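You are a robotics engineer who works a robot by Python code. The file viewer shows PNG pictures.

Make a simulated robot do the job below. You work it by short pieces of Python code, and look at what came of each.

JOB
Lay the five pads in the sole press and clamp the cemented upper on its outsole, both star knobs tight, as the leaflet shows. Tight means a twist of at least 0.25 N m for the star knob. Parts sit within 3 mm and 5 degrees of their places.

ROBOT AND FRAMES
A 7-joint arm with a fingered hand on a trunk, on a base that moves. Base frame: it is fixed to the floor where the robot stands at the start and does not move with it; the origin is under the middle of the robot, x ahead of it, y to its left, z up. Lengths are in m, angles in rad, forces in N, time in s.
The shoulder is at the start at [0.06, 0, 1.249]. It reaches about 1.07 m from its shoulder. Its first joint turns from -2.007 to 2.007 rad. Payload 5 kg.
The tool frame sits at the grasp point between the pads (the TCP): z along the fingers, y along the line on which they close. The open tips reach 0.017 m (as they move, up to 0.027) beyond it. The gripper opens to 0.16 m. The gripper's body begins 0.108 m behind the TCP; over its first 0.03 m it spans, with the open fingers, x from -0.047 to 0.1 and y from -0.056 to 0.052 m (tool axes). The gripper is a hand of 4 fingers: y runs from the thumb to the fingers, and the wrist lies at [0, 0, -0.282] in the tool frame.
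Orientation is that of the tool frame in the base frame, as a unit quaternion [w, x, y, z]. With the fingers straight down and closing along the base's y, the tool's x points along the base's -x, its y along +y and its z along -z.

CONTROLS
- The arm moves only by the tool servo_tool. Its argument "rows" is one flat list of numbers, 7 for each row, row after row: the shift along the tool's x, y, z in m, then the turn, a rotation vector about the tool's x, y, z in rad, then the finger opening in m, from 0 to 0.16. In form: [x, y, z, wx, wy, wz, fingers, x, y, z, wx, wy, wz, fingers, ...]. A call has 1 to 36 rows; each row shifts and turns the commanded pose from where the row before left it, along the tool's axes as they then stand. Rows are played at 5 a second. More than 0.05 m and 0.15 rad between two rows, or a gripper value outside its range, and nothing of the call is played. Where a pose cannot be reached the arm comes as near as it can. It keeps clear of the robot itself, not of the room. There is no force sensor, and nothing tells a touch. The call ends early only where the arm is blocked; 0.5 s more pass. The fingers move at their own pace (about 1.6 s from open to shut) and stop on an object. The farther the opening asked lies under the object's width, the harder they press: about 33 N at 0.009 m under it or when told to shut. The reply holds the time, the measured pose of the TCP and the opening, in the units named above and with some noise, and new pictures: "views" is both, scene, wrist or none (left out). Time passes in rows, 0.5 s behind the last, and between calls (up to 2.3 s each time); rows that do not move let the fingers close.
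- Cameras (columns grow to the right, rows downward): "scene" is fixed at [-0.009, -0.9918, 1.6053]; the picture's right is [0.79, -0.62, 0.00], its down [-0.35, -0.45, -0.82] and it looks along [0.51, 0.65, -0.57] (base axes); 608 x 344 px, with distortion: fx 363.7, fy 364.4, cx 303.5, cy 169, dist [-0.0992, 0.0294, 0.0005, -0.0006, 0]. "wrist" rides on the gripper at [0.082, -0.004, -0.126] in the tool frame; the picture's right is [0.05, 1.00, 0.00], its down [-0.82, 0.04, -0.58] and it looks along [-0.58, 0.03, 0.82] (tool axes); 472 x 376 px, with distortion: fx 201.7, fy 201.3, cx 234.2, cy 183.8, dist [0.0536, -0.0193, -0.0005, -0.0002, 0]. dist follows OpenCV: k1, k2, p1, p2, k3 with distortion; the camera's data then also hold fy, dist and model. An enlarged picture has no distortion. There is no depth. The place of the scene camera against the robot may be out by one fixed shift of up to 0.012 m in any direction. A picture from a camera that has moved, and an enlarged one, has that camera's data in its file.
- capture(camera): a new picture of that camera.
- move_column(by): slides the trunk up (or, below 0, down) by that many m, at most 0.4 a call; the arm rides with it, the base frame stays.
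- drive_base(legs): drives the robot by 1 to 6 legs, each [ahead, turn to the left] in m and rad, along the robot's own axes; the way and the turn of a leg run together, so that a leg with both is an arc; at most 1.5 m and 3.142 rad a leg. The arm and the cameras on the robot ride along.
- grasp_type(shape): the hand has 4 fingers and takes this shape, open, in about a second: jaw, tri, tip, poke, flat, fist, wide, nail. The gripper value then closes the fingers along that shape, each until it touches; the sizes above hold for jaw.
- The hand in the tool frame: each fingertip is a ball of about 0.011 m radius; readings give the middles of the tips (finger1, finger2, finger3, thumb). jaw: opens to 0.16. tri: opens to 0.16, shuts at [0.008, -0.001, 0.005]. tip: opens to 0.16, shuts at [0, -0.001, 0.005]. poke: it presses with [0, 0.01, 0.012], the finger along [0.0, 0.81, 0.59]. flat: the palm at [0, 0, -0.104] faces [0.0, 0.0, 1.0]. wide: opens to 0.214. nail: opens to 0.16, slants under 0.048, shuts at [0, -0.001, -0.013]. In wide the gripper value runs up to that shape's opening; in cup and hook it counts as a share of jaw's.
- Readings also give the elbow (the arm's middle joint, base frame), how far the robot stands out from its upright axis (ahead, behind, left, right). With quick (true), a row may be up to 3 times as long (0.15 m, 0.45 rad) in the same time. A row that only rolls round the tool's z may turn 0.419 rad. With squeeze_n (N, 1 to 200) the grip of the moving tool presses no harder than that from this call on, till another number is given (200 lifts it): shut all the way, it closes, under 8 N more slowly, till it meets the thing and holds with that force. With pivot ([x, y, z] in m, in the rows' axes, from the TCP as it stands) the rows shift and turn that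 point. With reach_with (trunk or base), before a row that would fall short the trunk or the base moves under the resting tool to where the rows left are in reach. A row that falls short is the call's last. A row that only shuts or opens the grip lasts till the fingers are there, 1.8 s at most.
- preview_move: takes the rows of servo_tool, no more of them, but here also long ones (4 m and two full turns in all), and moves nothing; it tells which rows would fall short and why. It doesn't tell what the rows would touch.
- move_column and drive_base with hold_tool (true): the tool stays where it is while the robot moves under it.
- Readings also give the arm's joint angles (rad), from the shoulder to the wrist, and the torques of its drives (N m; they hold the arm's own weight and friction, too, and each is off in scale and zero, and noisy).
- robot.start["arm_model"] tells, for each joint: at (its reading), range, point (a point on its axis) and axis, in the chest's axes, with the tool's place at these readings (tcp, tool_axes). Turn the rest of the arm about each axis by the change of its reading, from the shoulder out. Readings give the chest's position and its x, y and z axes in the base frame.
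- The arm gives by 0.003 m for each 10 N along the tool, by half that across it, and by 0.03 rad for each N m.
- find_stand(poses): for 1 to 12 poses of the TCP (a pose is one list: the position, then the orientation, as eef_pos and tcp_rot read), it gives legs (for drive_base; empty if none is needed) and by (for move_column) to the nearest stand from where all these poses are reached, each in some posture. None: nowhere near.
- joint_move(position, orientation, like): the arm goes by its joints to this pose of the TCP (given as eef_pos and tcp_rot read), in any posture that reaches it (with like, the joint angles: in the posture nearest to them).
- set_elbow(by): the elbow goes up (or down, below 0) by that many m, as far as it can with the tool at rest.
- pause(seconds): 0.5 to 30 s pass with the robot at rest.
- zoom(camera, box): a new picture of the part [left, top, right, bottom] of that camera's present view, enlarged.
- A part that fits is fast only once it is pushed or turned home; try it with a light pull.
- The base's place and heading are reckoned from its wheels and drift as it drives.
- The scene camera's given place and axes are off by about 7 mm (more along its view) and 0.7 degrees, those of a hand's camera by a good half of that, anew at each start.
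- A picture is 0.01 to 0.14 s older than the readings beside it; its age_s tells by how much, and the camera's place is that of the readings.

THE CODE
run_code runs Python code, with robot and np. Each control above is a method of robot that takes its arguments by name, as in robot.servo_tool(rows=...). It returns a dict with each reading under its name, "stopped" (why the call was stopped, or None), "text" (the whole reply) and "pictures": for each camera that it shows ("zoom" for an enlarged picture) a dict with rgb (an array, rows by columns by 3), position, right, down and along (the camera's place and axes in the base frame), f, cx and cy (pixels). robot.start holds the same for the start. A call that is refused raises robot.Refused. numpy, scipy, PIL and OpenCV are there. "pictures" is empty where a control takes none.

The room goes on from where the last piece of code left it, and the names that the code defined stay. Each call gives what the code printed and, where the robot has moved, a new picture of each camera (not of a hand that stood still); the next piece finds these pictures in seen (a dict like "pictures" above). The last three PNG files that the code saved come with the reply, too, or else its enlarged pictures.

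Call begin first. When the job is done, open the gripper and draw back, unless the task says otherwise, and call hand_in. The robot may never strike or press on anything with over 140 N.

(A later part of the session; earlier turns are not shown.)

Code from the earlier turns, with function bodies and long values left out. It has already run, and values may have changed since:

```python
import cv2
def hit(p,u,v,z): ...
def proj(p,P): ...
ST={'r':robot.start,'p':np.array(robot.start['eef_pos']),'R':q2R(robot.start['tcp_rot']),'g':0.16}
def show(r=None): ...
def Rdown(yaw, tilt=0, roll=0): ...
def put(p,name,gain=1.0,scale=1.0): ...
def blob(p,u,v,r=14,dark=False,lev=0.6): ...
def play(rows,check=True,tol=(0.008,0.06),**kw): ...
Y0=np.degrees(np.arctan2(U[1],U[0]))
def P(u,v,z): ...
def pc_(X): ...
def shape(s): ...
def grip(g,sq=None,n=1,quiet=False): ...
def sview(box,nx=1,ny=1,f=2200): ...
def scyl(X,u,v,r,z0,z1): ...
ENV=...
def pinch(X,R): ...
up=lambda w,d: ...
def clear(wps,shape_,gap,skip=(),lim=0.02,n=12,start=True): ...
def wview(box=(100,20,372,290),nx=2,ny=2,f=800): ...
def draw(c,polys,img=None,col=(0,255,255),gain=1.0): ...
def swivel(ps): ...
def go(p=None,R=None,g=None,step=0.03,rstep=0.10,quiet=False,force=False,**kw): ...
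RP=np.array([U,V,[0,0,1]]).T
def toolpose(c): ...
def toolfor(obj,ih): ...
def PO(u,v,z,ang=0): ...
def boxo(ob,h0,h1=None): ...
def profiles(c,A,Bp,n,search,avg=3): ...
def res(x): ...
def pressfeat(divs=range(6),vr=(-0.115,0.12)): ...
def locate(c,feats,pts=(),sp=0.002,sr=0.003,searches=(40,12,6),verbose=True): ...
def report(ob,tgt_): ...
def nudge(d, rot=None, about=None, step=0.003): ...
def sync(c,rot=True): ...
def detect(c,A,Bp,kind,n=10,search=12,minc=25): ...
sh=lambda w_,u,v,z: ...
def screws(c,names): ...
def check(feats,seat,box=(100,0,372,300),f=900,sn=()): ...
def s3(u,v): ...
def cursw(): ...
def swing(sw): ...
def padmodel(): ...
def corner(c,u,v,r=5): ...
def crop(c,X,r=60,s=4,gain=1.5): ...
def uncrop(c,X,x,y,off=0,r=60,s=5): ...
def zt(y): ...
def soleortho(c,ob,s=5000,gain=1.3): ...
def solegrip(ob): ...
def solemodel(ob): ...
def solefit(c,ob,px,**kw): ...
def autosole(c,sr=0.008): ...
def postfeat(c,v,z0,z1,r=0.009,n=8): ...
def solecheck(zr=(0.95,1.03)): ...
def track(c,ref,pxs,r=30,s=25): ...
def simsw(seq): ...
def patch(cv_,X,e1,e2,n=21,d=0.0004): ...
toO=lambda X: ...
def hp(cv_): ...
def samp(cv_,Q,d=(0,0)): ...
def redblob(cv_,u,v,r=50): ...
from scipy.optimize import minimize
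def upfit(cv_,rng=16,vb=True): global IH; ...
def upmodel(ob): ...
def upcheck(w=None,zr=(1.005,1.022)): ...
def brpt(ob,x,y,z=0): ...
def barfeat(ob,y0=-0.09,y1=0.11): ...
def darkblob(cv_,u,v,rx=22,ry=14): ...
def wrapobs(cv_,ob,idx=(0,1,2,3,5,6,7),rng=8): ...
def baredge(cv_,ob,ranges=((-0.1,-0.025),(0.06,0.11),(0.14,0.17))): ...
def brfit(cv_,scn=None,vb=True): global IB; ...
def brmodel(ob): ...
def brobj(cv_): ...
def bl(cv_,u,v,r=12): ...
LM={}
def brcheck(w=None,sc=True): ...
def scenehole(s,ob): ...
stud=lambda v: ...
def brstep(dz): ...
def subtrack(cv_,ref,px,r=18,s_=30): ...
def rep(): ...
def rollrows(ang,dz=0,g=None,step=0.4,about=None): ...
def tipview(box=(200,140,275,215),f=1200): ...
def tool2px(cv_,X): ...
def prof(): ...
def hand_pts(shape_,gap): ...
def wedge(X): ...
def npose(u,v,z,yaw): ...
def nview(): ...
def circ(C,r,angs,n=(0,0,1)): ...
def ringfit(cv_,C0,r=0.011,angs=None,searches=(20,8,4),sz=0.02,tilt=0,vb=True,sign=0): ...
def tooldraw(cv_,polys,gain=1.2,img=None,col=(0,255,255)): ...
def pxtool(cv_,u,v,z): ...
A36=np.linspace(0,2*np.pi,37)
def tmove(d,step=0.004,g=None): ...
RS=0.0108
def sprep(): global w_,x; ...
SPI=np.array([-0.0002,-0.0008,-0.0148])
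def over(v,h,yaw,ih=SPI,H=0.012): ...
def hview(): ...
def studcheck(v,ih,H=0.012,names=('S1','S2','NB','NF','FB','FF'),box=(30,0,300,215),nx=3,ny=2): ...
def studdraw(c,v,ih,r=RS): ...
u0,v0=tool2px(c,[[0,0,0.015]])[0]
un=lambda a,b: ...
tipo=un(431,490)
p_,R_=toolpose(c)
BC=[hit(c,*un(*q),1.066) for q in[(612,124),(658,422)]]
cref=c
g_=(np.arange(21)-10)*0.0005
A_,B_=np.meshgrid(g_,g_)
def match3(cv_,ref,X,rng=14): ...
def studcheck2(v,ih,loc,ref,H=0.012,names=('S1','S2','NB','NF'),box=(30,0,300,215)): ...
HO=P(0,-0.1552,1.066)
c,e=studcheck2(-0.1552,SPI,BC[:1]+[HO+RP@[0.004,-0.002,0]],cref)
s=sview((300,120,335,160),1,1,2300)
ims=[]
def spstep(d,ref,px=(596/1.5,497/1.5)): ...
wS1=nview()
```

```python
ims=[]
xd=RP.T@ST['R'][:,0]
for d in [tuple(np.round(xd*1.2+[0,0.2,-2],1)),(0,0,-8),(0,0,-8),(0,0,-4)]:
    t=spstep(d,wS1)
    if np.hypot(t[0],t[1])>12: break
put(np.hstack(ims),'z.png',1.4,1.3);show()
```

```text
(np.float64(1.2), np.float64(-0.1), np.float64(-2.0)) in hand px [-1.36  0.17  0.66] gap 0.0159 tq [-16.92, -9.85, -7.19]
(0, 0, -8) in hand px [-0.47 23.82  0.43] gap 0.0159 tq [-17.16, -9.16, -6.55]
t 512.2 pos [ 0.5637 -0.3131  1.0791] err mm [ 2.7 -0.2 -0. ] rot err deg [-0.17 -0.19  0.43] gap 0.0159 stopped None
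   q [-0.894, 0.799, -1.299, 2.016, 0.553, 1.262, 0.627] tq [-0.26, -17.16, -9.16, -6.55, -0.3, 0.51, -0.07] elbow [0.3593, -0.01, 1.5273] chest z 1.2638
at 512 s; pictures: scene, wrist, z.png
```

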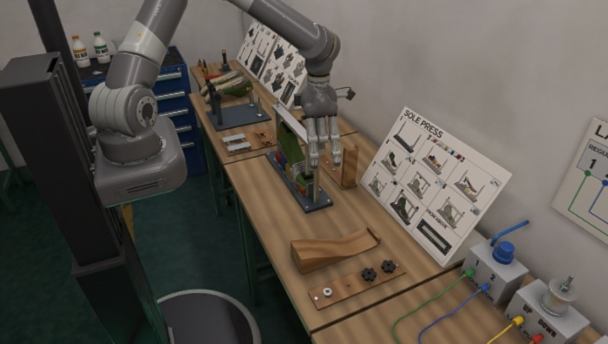

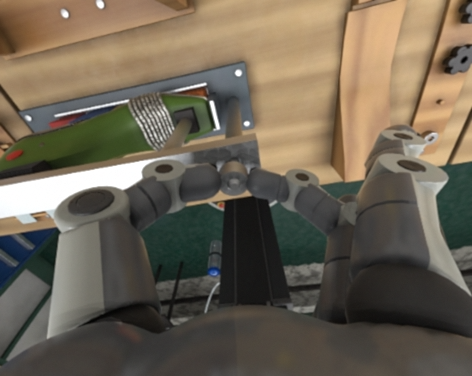

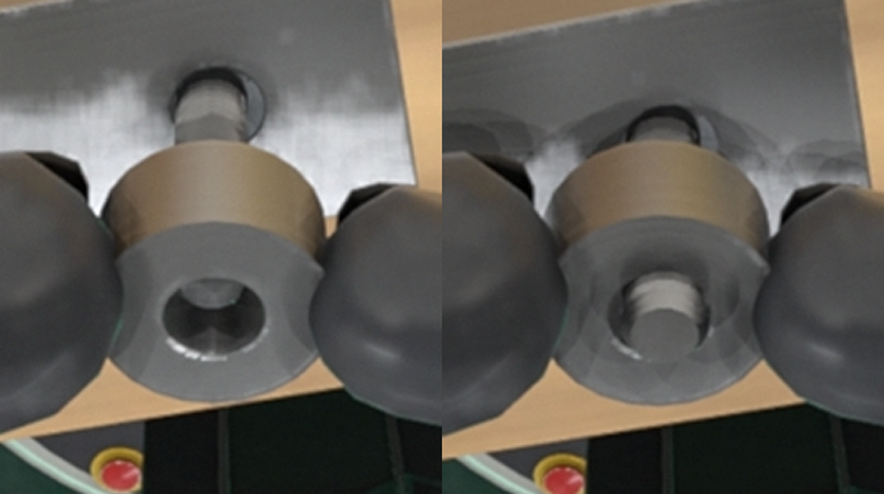

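```python
ims=[]
for d in [tuple(np.round(-xd*0.4+[0,0,-8],1)),(0,0,-3),(0,0,-2)]:
    t=spstep(d,wS1,px=(398,265));print(ST['r']['joint torques'])
grip(0.036,sq=5,n=2);w_=nview();ims.append(w_['rgb'][90:470,230:570])
put(np.hstack(ims),'z.png',1.4,1.3);show()
```

```text
(np.float64(-0.4), np.float64(0.1), np.float64(-8.0)) in hand px [-10.79   8.15   0.39] gap 0.0159 tq [-16.86, -9.27, -5.61]
[0.1, -16.86, -9.27, -5.61, -0.34, 0.35, 0.02]
(0, 0, -3) in hand px [-10.9    5.62   0.3 ] gap 0.0157 tq [-17.83, -9.45, -5.97]
[-0.23, -17.83, -9.45, -5.97, -0.35, 0.44, 0.0]
(0, 0, -2) in hand px [-9.93  7.72  0.33] gap 0.0157 tq [-18.26, -9.7, -6.42]
[-0.42, -18.26, -9.7, -6.42, -0.29, 0.33, 0.06]
gap 0.0356 tips [[0.0299, 0.1235, -0.0132], [-0.0004, 0.0277, -0.0124], [-0.0295, 0.1232, -0.0152], [0.0003, -0.0311, -0.0144]]
t 516.9 pos [ 0.5609 -0.3134  1.0655] err mm [ 0.3 -0.7 -0.6] rot err deg [-0.17 -0.19  0.43] gap 0.0356 stopped None
   q [-0.88, 0.815, -1.276, 2.026, 0.588, 1.236, 0.62] tq [0.07, -18.25, -9.97, -7.4, 0.0, 0.04, -0.01] elbow [0.3704, -0.015, 1.5198] chest z 1.2638
at 517 s; pictures: scene, wrist, z.png
```

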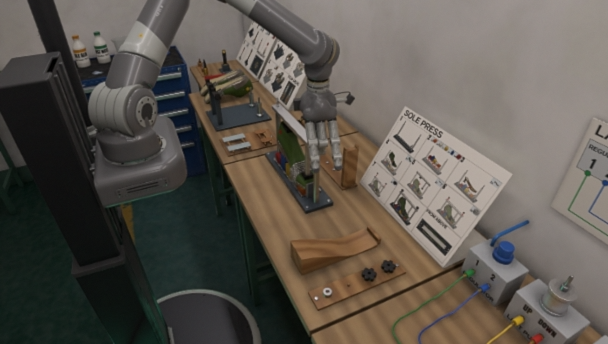

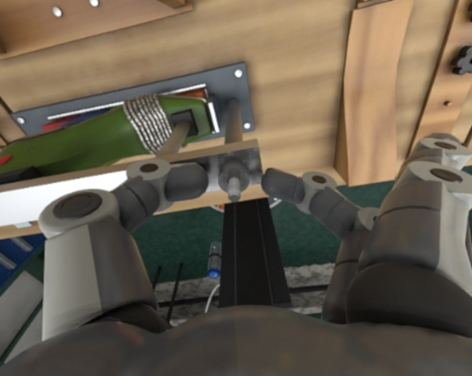

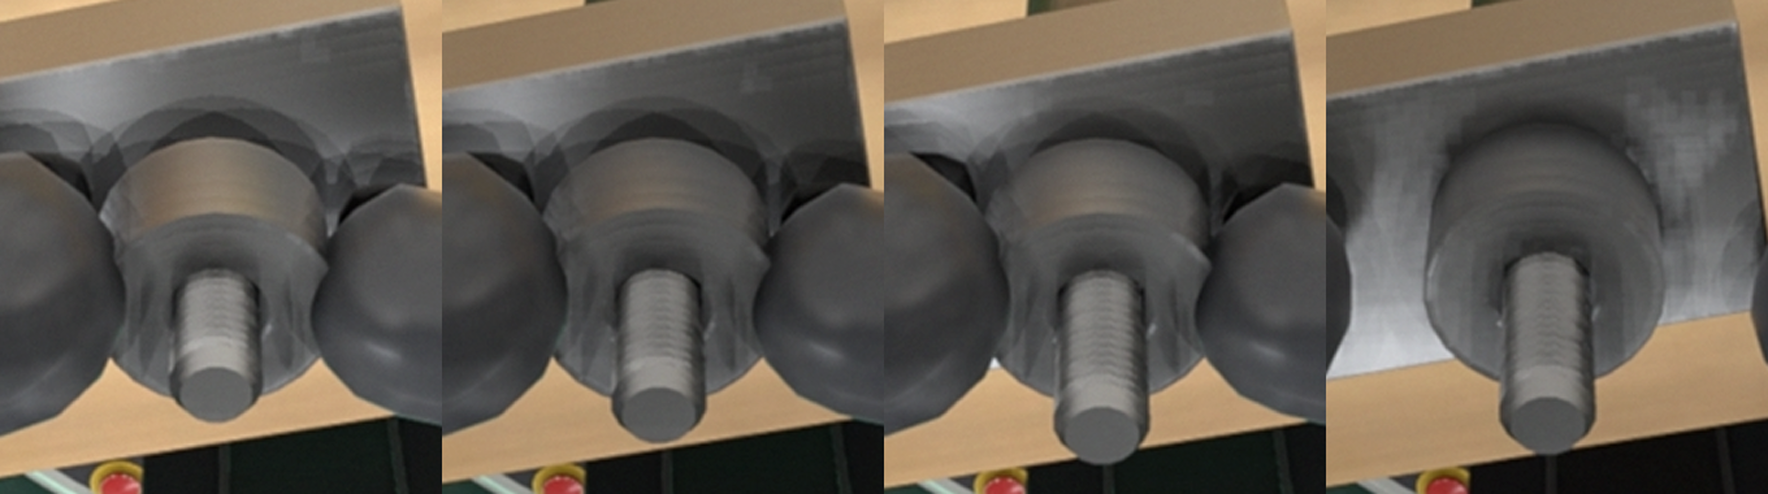

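```python
RS=0.011;ENV.pop('sp1')
go(ST['p']+[0,0,0.07],step=0.015,quiet=True)
s=sview((300,120,335,160),1,1,2300);put(s,'s.png',1.4,2.5)
GS=npose(-0.1305,-0.4765,0.8687,135)
wps=[(P(-0.04,-0.30,1.13),Rdown(Y0+160,0)),up(GS,0.13),up(GS,0.025),GS];simsw(wps);clear(wps,'nail',0.033,lim=0.03)
for w in wps[:2]: go(*w,quiet=True)
go(*wps[2],step=0.02,g=0.032)
w_=nview();x=ringfit(w_,np.array([0,0,0.012]),r=RS,sign=-1,searches=(30,12,6,4));put(tooldraw(w_,[circ(x[:3],RS,A36)]),'z.png',1,1.5)
```

```text
[ -40. -300. 1130.] [-0.62  0.7  -1.36  1.97  0.4   1.34  0.47] sw 42 margin [0.58 4.  ] q6 1.34
   [-131. -477.  986.] [-0.03  0.99 -1.13  1.94  0.78  1.18  0.38] sw 49 margin [0.56 4.  ] q6 1.18
   [-131. -477.  881.] [ 0.06  1.16 -0.97  1.91  1.02  1.05  0.32] sw 50 margin [0.62 4.  ] q6 1.05
   [-131. -477.  856.] [ 0.08  1.2  -0.93  1.89  1.07  1.02  0.31] sw 51 margin [0.67 4.  ] q6 1.02
clear: {'table': (-12.3, 'f1', 3, 1.0), 'wedge': (18.2, 'thumb', 3, 1.0), 'board': (1.2, 'f2', 3, 1.0)}
t 523.8 pos [ 0.3656 -0.5972  0.8803] err mm [ 2.5  0.4 -0.4] rot err deg [-0.11 -0.2   0.3 ] gap 0.0324 stopped None
   q [0.056, 1.161, -0.97, 1.908, 1.03, 1.052, 0.316] tq [-0.19, -23.39, -11.63, -3.5, 0.11, -0.1, -0.04] elbow [0.4534, -0.2941, 1.3976] chest z 1.2648
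   predicted [ 0.06  1.16 -0.97  1.91  1.02  1.05  0.32]
  ring (tool mm) [-1.83  1.52 13.6 ] tilt [ 0. -0.] inl 34 / 48
at 524 s; pictures: scene, wrist, s.png, z.png
```

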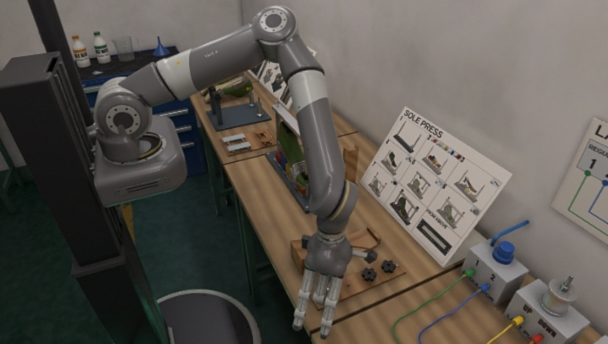

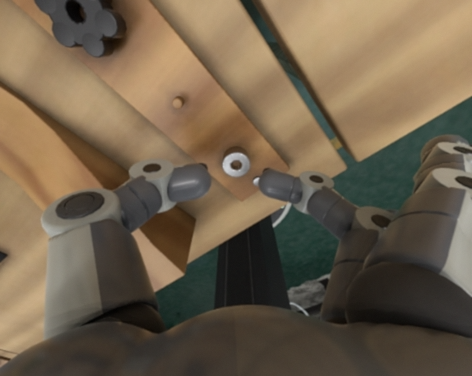

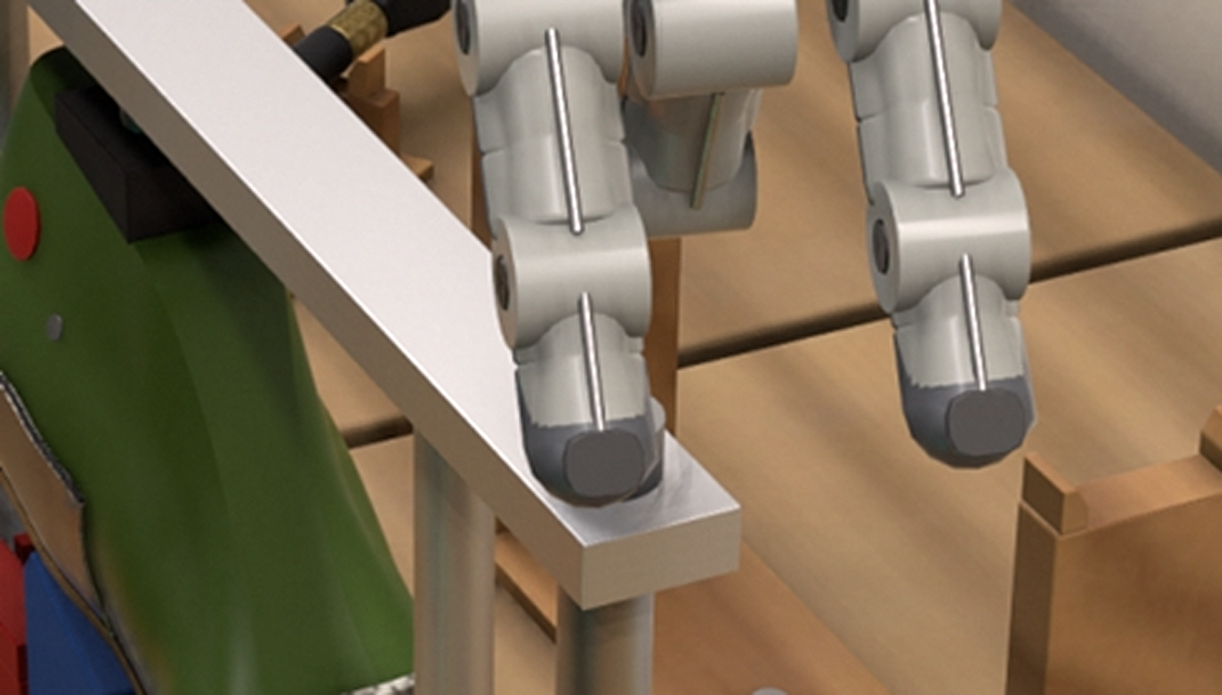

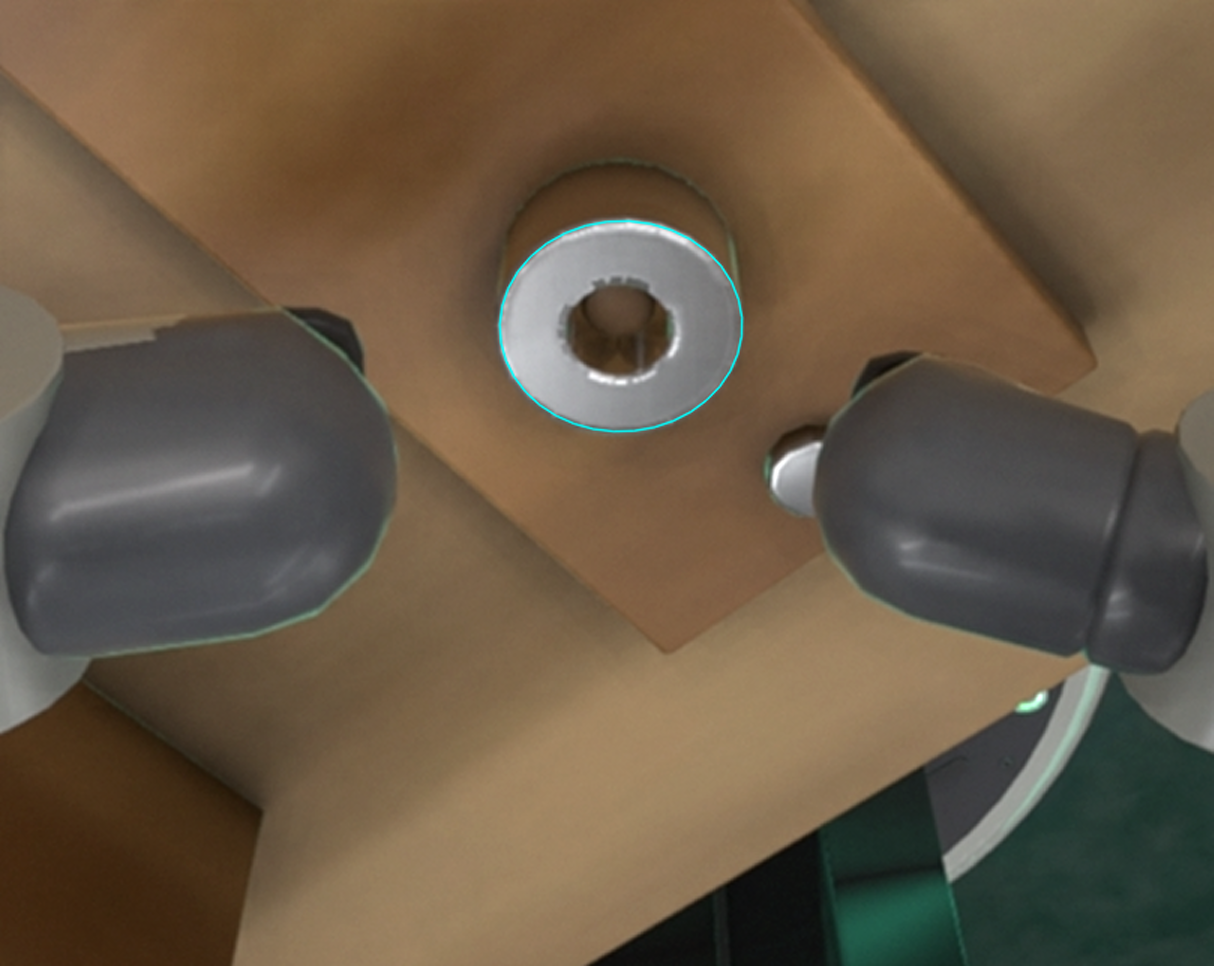

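```python
tmove((-1.6,2.2,22.5));x[:3]=[0,-0.0008,-0.009];sprep()
tmove((x[0]*1000+0.3,x[1]*1000+0.7,2.5));x[:3]=[0,-0.0008,-0.0115];sprep()
put(tooldraw(w_,[circ(x[:3],RS,A36),circ([0,-0.0008,-0.013],0.001,A36)]),'z.png',1,1.5)
```

```text
ring (tool mm) [-0.18 -1.71 -9.53] tilt [-0. -0.] inl 27 / 48
   px [-10.9 -26.7] [-131.3 -477.7  857.8] cmd z 858.2 [0.0, 0.027, -0.0123] [0.0001, -0.0288, -0.0136] [-24.21, -11.38, -2.97]
  ring (tool mm) [  0.21  -0.83 -11.63] tilt [-0. -0.] inl 35 / 48
   px [ -3.4 -19. ] [-129.9 -477.8  856.2] cmd z 855.7 [0.0, 0.027, -0.0123] [0.0001, -0.0288, -0.0136] [-22.55, -10.33, -3.12]
at 526 s; pictures: scene, wrist, z.png
```

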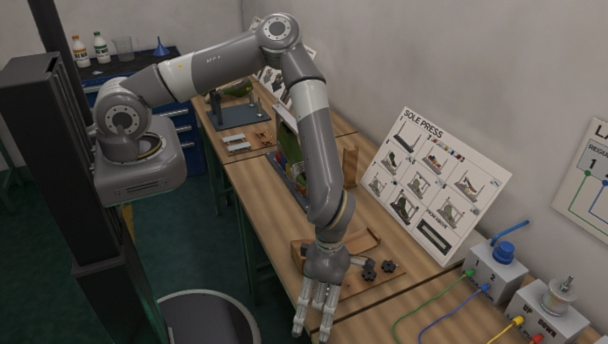

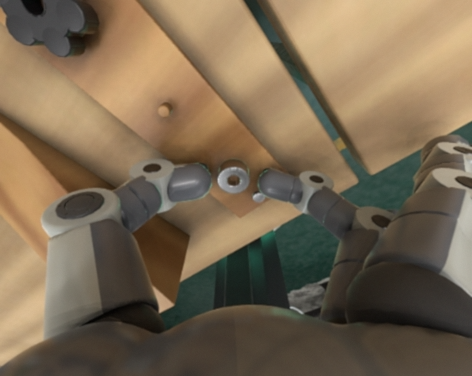

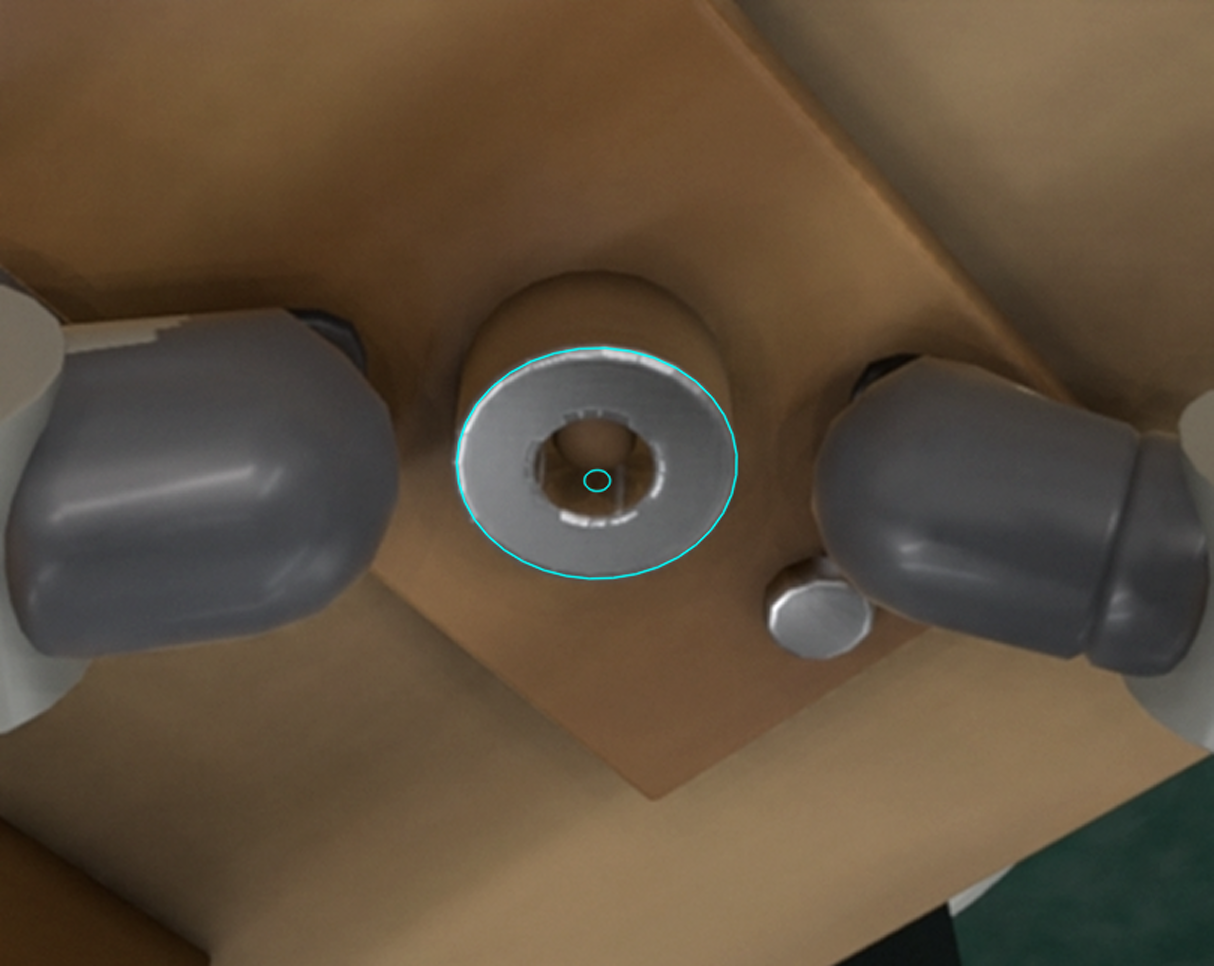

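```python
tmove((1.3,0,-1.0));tmove((0,0,1.8));x[:3]=[0,-0.0008,-0.013];sprep()
pxs=tool2px(w_,[x[:3]])[0]-[w_['cx'],w_['cy']];wpre=w_
if abs(pxs[1]+8)<9 and abs(pxs[0]+3)<12:
    r=play([[0,0,0,0,0,0,0.0]]*2,squeeze_n=5);print(r['finger_gap'])
    r=play([[0,0,-0.008,0,0,0,0.0]]*3);print(r['finger_gap'],r['fingertips'])
    w_=nview();print(subtrack(w_,wpre,tool2px(wpre,[x[:3]])[0],50,15))
put(tooldraw(w_,[circ(x[:3],RS,A36)]),'z.png',1,1.5)
```

```text
ring (tool mm) [ -1.88  -1.49 -11.18] tilt [-0. -0.] inl 34 / 48
   px [-9.8 -7. ] [-129.4 -479.   855.7] cmd z 854.9 [-0.0003, 0.0257, -0.0122] [0.0001, -0.0288, -0.0136] [-22.77, -10.15, -3.26]
0.0202
0.0178 [[0.0303, 0.1021, 0.001], [-0.0001, 0.0183, -0.0123], [-0.0307, 0.1033, 0.0013], [0.0002, -0.0227, -0.0133]]
[3.79 1.37 0.95]
at 529 s; pictures: scene, wrist, z.png
```

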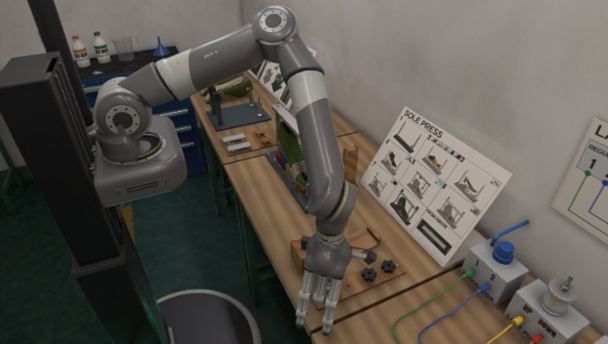

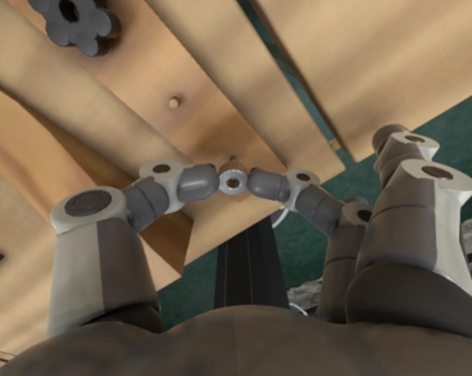

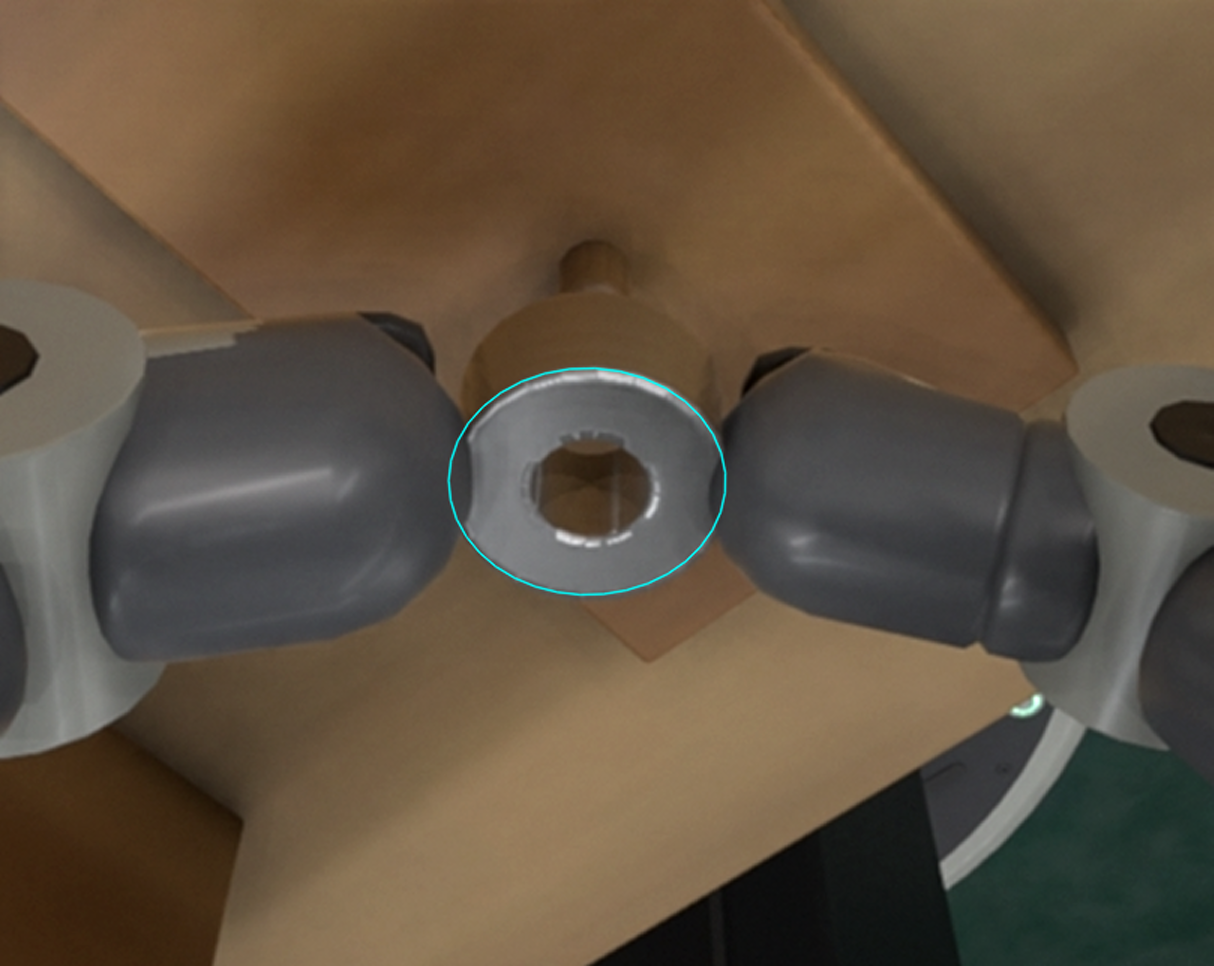

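```python
wS0=w_;SPI=pxtool(w_,592/1.5,484/1.5,-0.0127);print(SPI)
O2=over(0.1552,0.028,135,SPI)
wps=[(P(-0.12,-0.44,1.02),ST['R']),(P(-0.07,-0.25,1.15),ST['R']),(P(-0.02,0.10,1.15),ST['R']),O2];simsw(wps);print(clear(wps,'nail',0.02,lim=0.03))
go(ST['p']+[0,0,0.03],step=0.01,quiet=True)
for w in wps[:3]: go(*w,step=0.025,quiet=True)
go(*O2,step=0.012)
w_=nview();print(subtrack(w_,wS0,(592/1.5,487/1.5),50,15),ST['r']['finger_gap'])
w=wview((30,0,420,300),3,2,700);put(w,'w.png',1.1)
```

```text
[-0.0006 -0.0011 -0.0127]
   [-120. -440. 1020.] [-0.16  0.91 -1.19  2.    0.71  1.2   0.46] sw 48 margin [0.57 4.  ] q6 1.06
   [ -70. -250. 1150.] [-0.87  0.76 -1.58  2.09  0.42  1.43  0.85] sw 48 margin [0.46 4.  ] q6 1.21
   [ -20.  100. 1150.] [-1.47  1.04 -1.6   1.88  0.52  1.73  1.42] sw 65 margin [0.45 4.  ] q6 1.44
   [  -0.  154. 1125.] [-1.45  1.12 -1.54  1.77  0.59  1.76  1.51] sw 68 margin [0.5 1. ] q6 1.74
clear: {'table': (10.9, 'f1', 0, 0.0), 'board': (24.4, 'f2', 0, 0.0)}
0.010900000000001865
t 539.0 pos [ 0.6329 -0.0118  1.1241] err mm [ 2.2 -0.4 -0.7] rot err deg [-0.31 -0.09  0.2 ] gap 0.0178 stopped None
   q [-1.447, 1.126, -1.55, 1.766, 0.59, 1.763, 1.506] tq [-0.47, -22.07, -13.89, -5.11, -0.17, 0.0, -0.06] elbow [0.2729, 0.1581, 1.4297] chest z 1.2624
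   predicted [-1.45  1.12 -1.55  1.77  0.58  1.76  1.51]
[-0.18  0.69  0.87] 0.0178
at 539 s; pictures: scene, wrist, w.png
```

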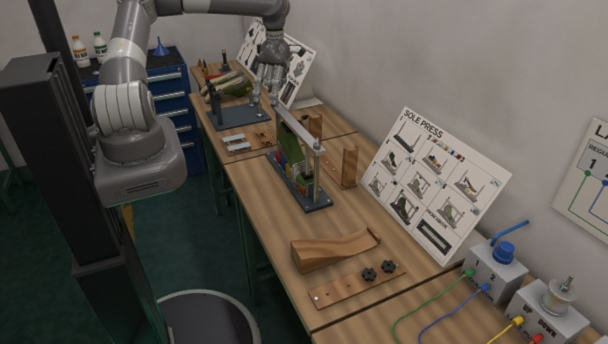

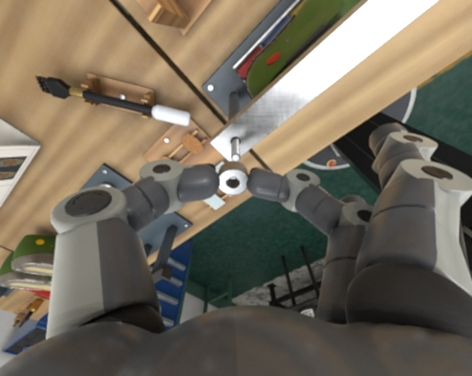

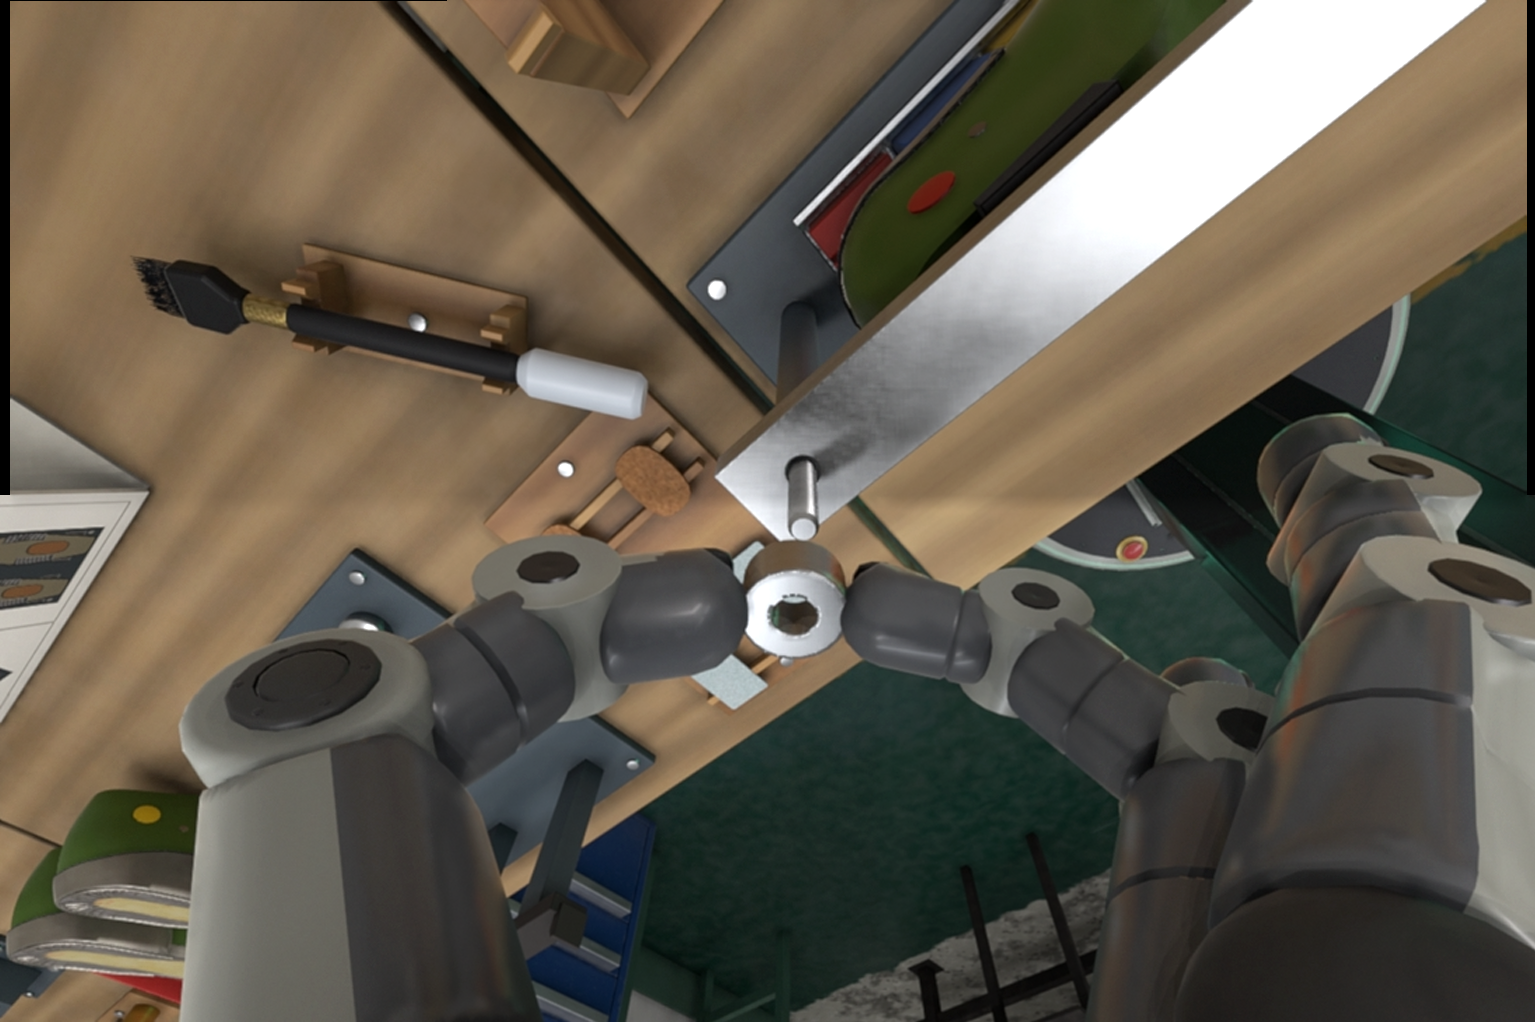

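```python
def lmpts(w,names=('FB',),lm=('BR','K1','K2')):
    pts=screws(w,names)
    for k in lm:
        try: pts.append((LM[k],np.array(bl(w,*proj(w,LM[k])[0],11))))
        except Exception: pass
    return pts
tipo=np.array(blob(w,803.5,528,r=13,lev=0.6));print(tipo)
pts=lmpts(w)+[(P(0,0.1552,1.0975),tipo)]*3
c=locate(w,[],pts=pts,searches=(5,),sr=0.003);print([np.round(proj(c,X)[0]-o,1) for X,o in pts])
def herr(c,v,ih,H=0.012):
    p_,R_=toolpose(c);e=(pc_(p_+R_@(ih+[0,0,H]))-[0,v,1.0975])*1000;print('  bottom centre - stud tip (press mm)',np.round(e,2),'in tool axes',np.round(R_.T@RP@e,2),'tilt',np.round(np.degrees(RP.T@R_[:,2])[:2],2));return e
e=herr(c,0.1552,SPI);cref=c
BC=[hit(c,715.5,473.5,1.066),hit(c,803,462,1.066)];print([np.round(pc_(X)*1000,1) for X in BC])
nudge((-e[0],-e[1],4.0-e[2]),step=0.004)
def farcheck(ih,H=0.012,loc=None,ref=None):
    w=wview((90,0,330,260),2,2,700);pts=lmpts(w);c=locate(w,[],pts=pts,searches=(5,),sr=0.003,verbose=False);print('  res',[np.round(proj(c,X)[0]-o,1) for X,o in pts])
    for X in loc:
        o,sc_=match3(c,ref,X,8);print('   local',np.round(o-proj(c,X)[0],1),round(sc_,2))
        if sc_>0.7: pts+=[(X,o)]*2
    c=locate(c,[],pts=pts,searches=(5,),sr=0.003,verbose=False);return c,herr(c,0.1552,ih,H)
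c,e=farcheck(SPI,loc=BC,ref=cref);put(studdraw(c,0.1552,SPI,RS),'z.png',1,2.5)
```

```text
[801.9491 529.5213]
  locate n 0 inl 1 med px 0.00 shift mm [0.69 0.46 0.72] mrad [-0.9  1.4 -1.5]
[array([-0.2, -0.2]), array([ 1.3, -0.8]), array([-0.8,  0.5]), array([0.3, 0.3]), array([-0.1,  0.1]), array([-0.1,  0.1]), array([-0.1,  0.1])]
  bottom centre - stud tip (press mm) [ 1.82  0.74 25.9 ] in tool axes [  0.92  -1.78 -25.9 ] tilt [ 0.18 -0.29]
[array([  16.9,  172.4, 1066. ]), array([   3. ,  151.7, 1066. ])]
  res [array([-0.7, -0.2]), array([ 1. , -0.4]), array([-0.8,  0.5]), array([0.3, 0.2])]
   local [2.2 0. ] 0.58
   local [ 1.4 -1.1] 0.99
  bottom centre - stud tip (press mm) [-0.08 -0.16  5.21] in tool axes [ 0.07  0.14 -5.21] tilt [0.37 0.16]
at 541 s; pictures: scene, wrist, z.png
```

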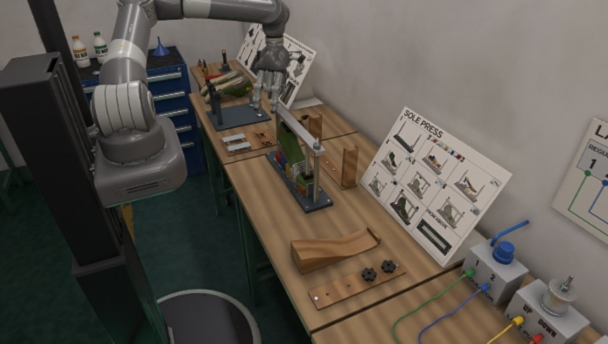

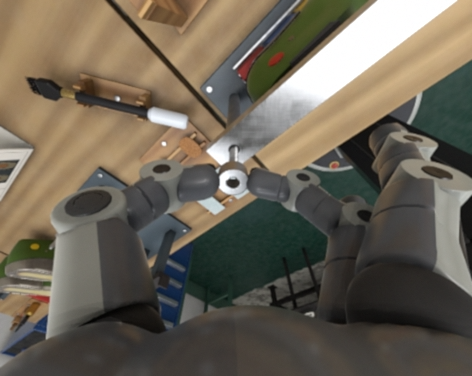

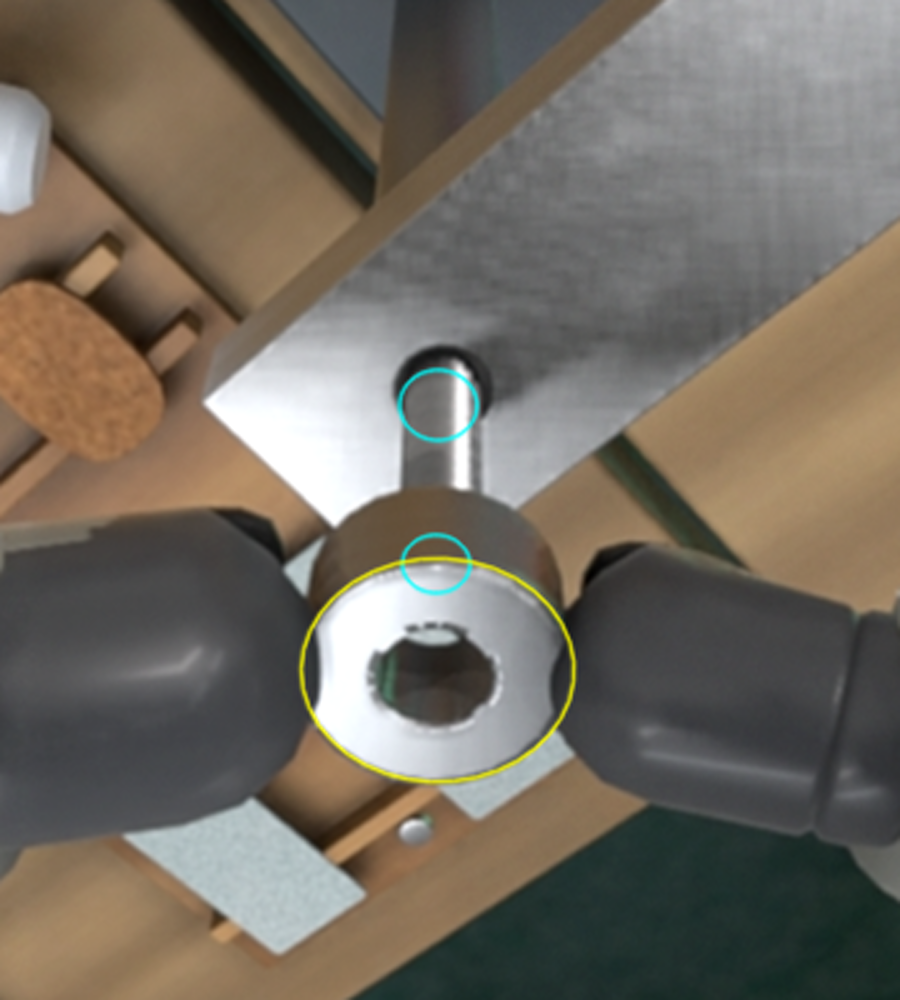

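```python
ims=[];wS1=nview()
td=lambda x,y,z:tuple(np.round(RP.T@ST['R']@np.array([x,y,z],float),2).tolist())
for d in [td(0.4,0.3,3.5),(0,0,-2.5),(0,0,-2),(0,0,-3)]:
    t=spstep(d,wS1,(592/1.5,487/1.5))
    if np.hypot(t[0],t[1])>7: break
put(np.hstack(ims),'z.png',1.1,1.3);print(ST['r']['joint torques'])
```

```text
(0.07, -0.49, -3.5) in hand px [-0.18  0.01  0.99] gap 0.0178 tq [-20.85, -13.81, -5.28]
(0, 0, -2.5) in hand px [-0.2   0.05  0.99] gap 0.0178 tq [-21.2, -14.21, -4.48]
(0, 0, -2) in hand px [-0.29  0.6   0.94] gap 0.0178 tq [-21.71, -13.91, -4.68]
(0, 0, -3) in hand px [-0.04  0.64  0.79] gap 0.0178 tq [-22.17, -14.01, -4.92]
[0.09, -22.17, -14.01, -4.92, -0.04, -0.13, -0.03]
at 543 s; pictures: scene, wrist, z.png
```

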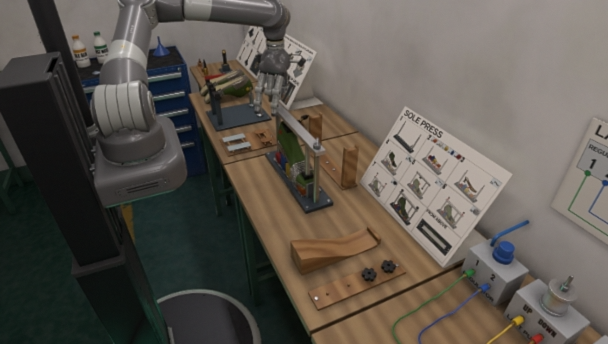

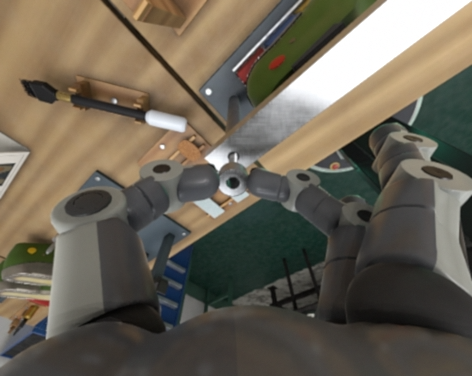

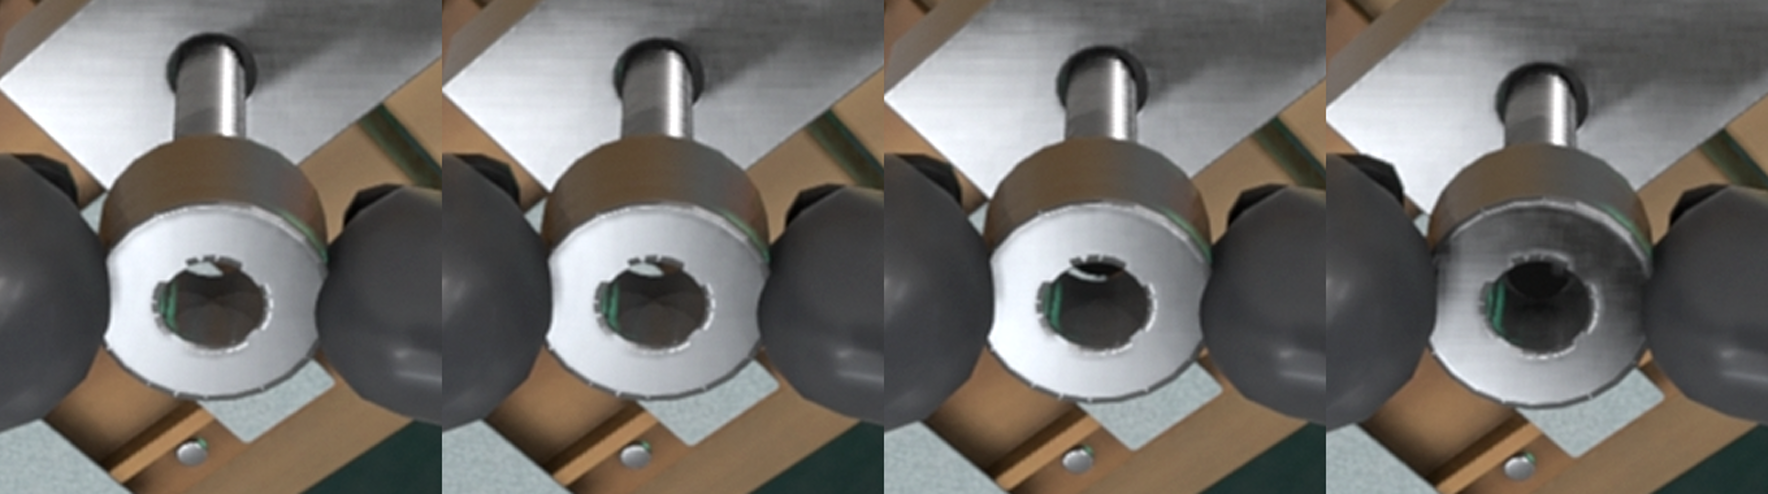

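```python
ims=[]
for d in [(0,0,-10),(0,0,-10),(0,0,-4)]:
    nudge(d,step=0.002);w_=nview();ims.append(w_['rgb'][90:470,230:570]);print(ST['r']['joint torques'],ST['r']['finger_gap'])
grip(0.036,sq=5,n=2);w_=nview();ims.append(w_['rgb'][90:470,230:570])
put(np.hstack(ims),'z.png',1.2,1.3);show()
```

```text
[0.83, -20.99, -14.7, -3.52, -0.5, -0.64, 0.08] 0.0176
[1.23, -21.8, -14.19, -4.37, -0.46, -0.18, 0.09] 0.0175
[0.16, -21.59, -14.19, -4.04, 0.04, -0.08, -0.02] 0.0175
gap 0.0361 tips [[0.0298, 0.1199, -0.0108], [-0.0005, 0.0287, -0.0117], [-0.0301, 0.1232, -0.0135], [-0.001, -0.0308, -0.0142]]
t 548.2 pos [ 0.6313 -0.0127  1.068 ] err mm [ 2.6 -0.5  0.1] rot err deg [ 0.13 -0.47  0.2 ] gap 0.0361 stopped None
   q [-1.44, 1.201, -1.492, 1.819, 0.721, 1.682, 1.497] tq [-0.1, -21.72, -14.14, -4.41, -0.1, 0.09, -0.02] elbow [0.2776, 0.1636, 1.4014] chest z 1.2624
at 548 s; pictures: scene, wrist, z.png
```

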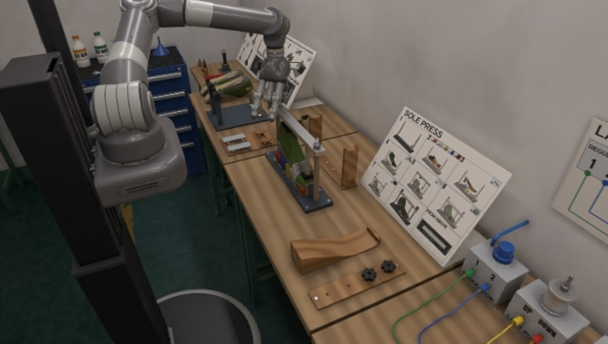

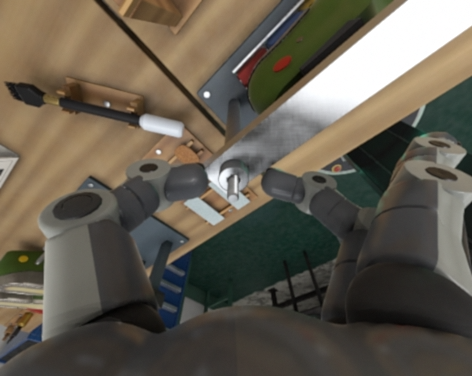

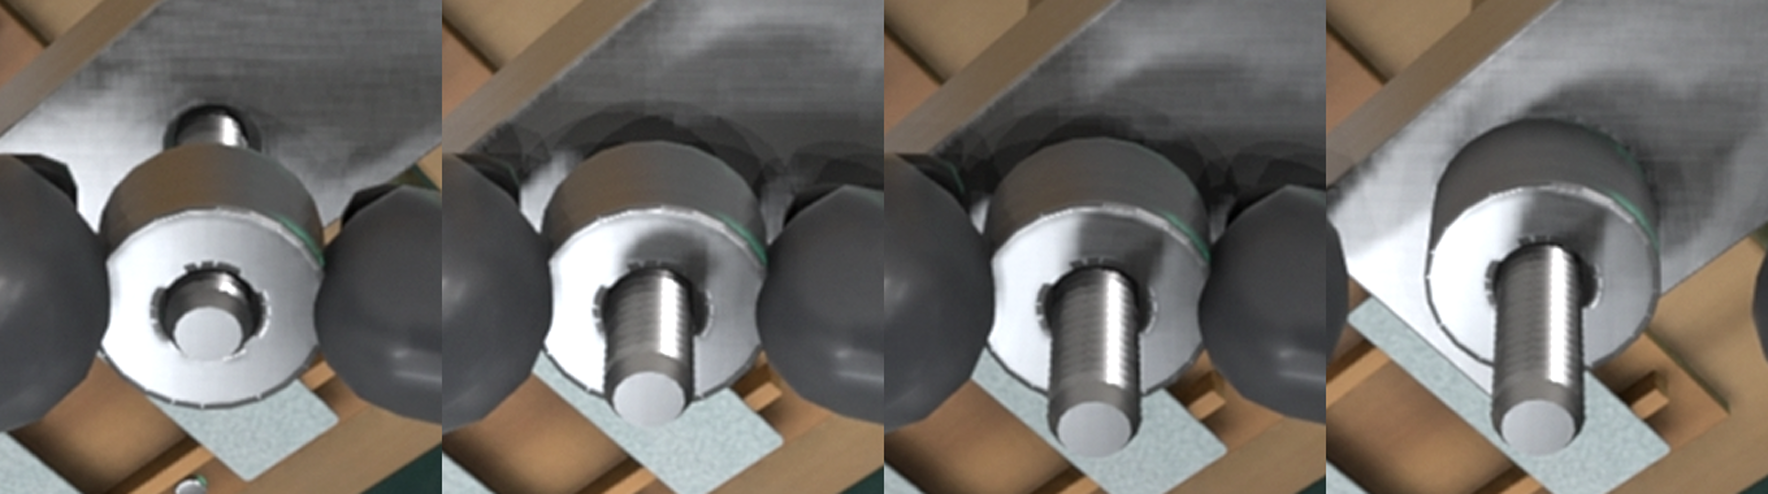

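```python
go(ST['p']+[0,0,0.085],step=0.015,quiet=True)
sk=sview((345,255,405,295),1,1,2400);put(sk,'s.png',2.0,2.5)
ENV['spN']=lambda X:scyl(X,0,-0.1552,0.011,1.06,1.078);ENV['spF']=lambda X:scyl(X,0,0.1552,0.011,1.06,1.078)
GK=pinch(P(-0.0115,-0.477,0.8567+0.0142),Rdown(Y0+150,0))
wps=[(P(-0.03,-0.25,1.15),Rdown(Y0+150,0)),up(GK,0.12),up(GK,0.025),GK];simsw(wps);clear(wps,'tip',0.048,lim=0.03)
go(*wps[0],step=0.04,quiet=True);shape('tip');grip(0.05,sq=10)
go(*wps[1],quiet=True);go(*wps[2],step=0.02)
def kview(): return wview((185,110,285,215),1,1,1100)
w_=kview();put(w_,'z.png',1.4,1.3);print(w_['rgb'].shape)
```

```text
[ -30. -250. 1150.] [-0.79  0.75 -1.47  1.98  0.4   1.43  0.67] sw 46 margin [0.51 1.  ] q6 1.43
   [ -12. -477.  996.] [-0.03  1.07 -1.07  1.63  0.67  1.31  0.38] sw 50 margin [0.6 4. ] q6 1.31
   [ -12. -477.  901.] [ 0.02  1.21 -0.98  1.61  0.84  1.18  0.36] sw 51 margin [0.94 4.  ] q6 1.18
   [ -12. -477.  876.] [ 0.04  1.25 -0.95  1.59  0.88  1.15  0.36] sw 52 margin [0.97 4.  ] q6 1.15
clear: {'table': (7.7, 'f1', 3, 1.0), 'board': (3.4, 'f2', 3, 1.0), 'kn1': (-0.1, 'thumb', 3, 0.82), 'kn2': (19.8, 'thumb', 3, 0.82)}
gap 0.0487 tips [[0.0299, 0.1239, -0.0134], [-0.0003, 0.0344, 0.0059], [-0.0298, 0.1241, -0.0148], [0.0002, -0.0366, 0.0036]]
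t 560.0 pos [ 0.4831 -0.6256  0.9009] err mm [ 3.8 -1.1  0.2] rot err deg [-0.06 -0.47  0.13] gap 0.0489 stopped None
   q [0.023, 1.203, -0.974, 1.604, 0.84, 1.178, 0.365] tq [-0.53, -27.06, -11.95, -4.91, -0.02, -0.13, -0.02] elbow [0.464, -0.2831, 1.3822] chest z 1.2623
   predicted [ 0.02  1.21 -0.97  1.61  0.84  1.17  0.37]
(590, 741, 3)
at 560 s; pictures: scene, wrist, s.png, z.png
```

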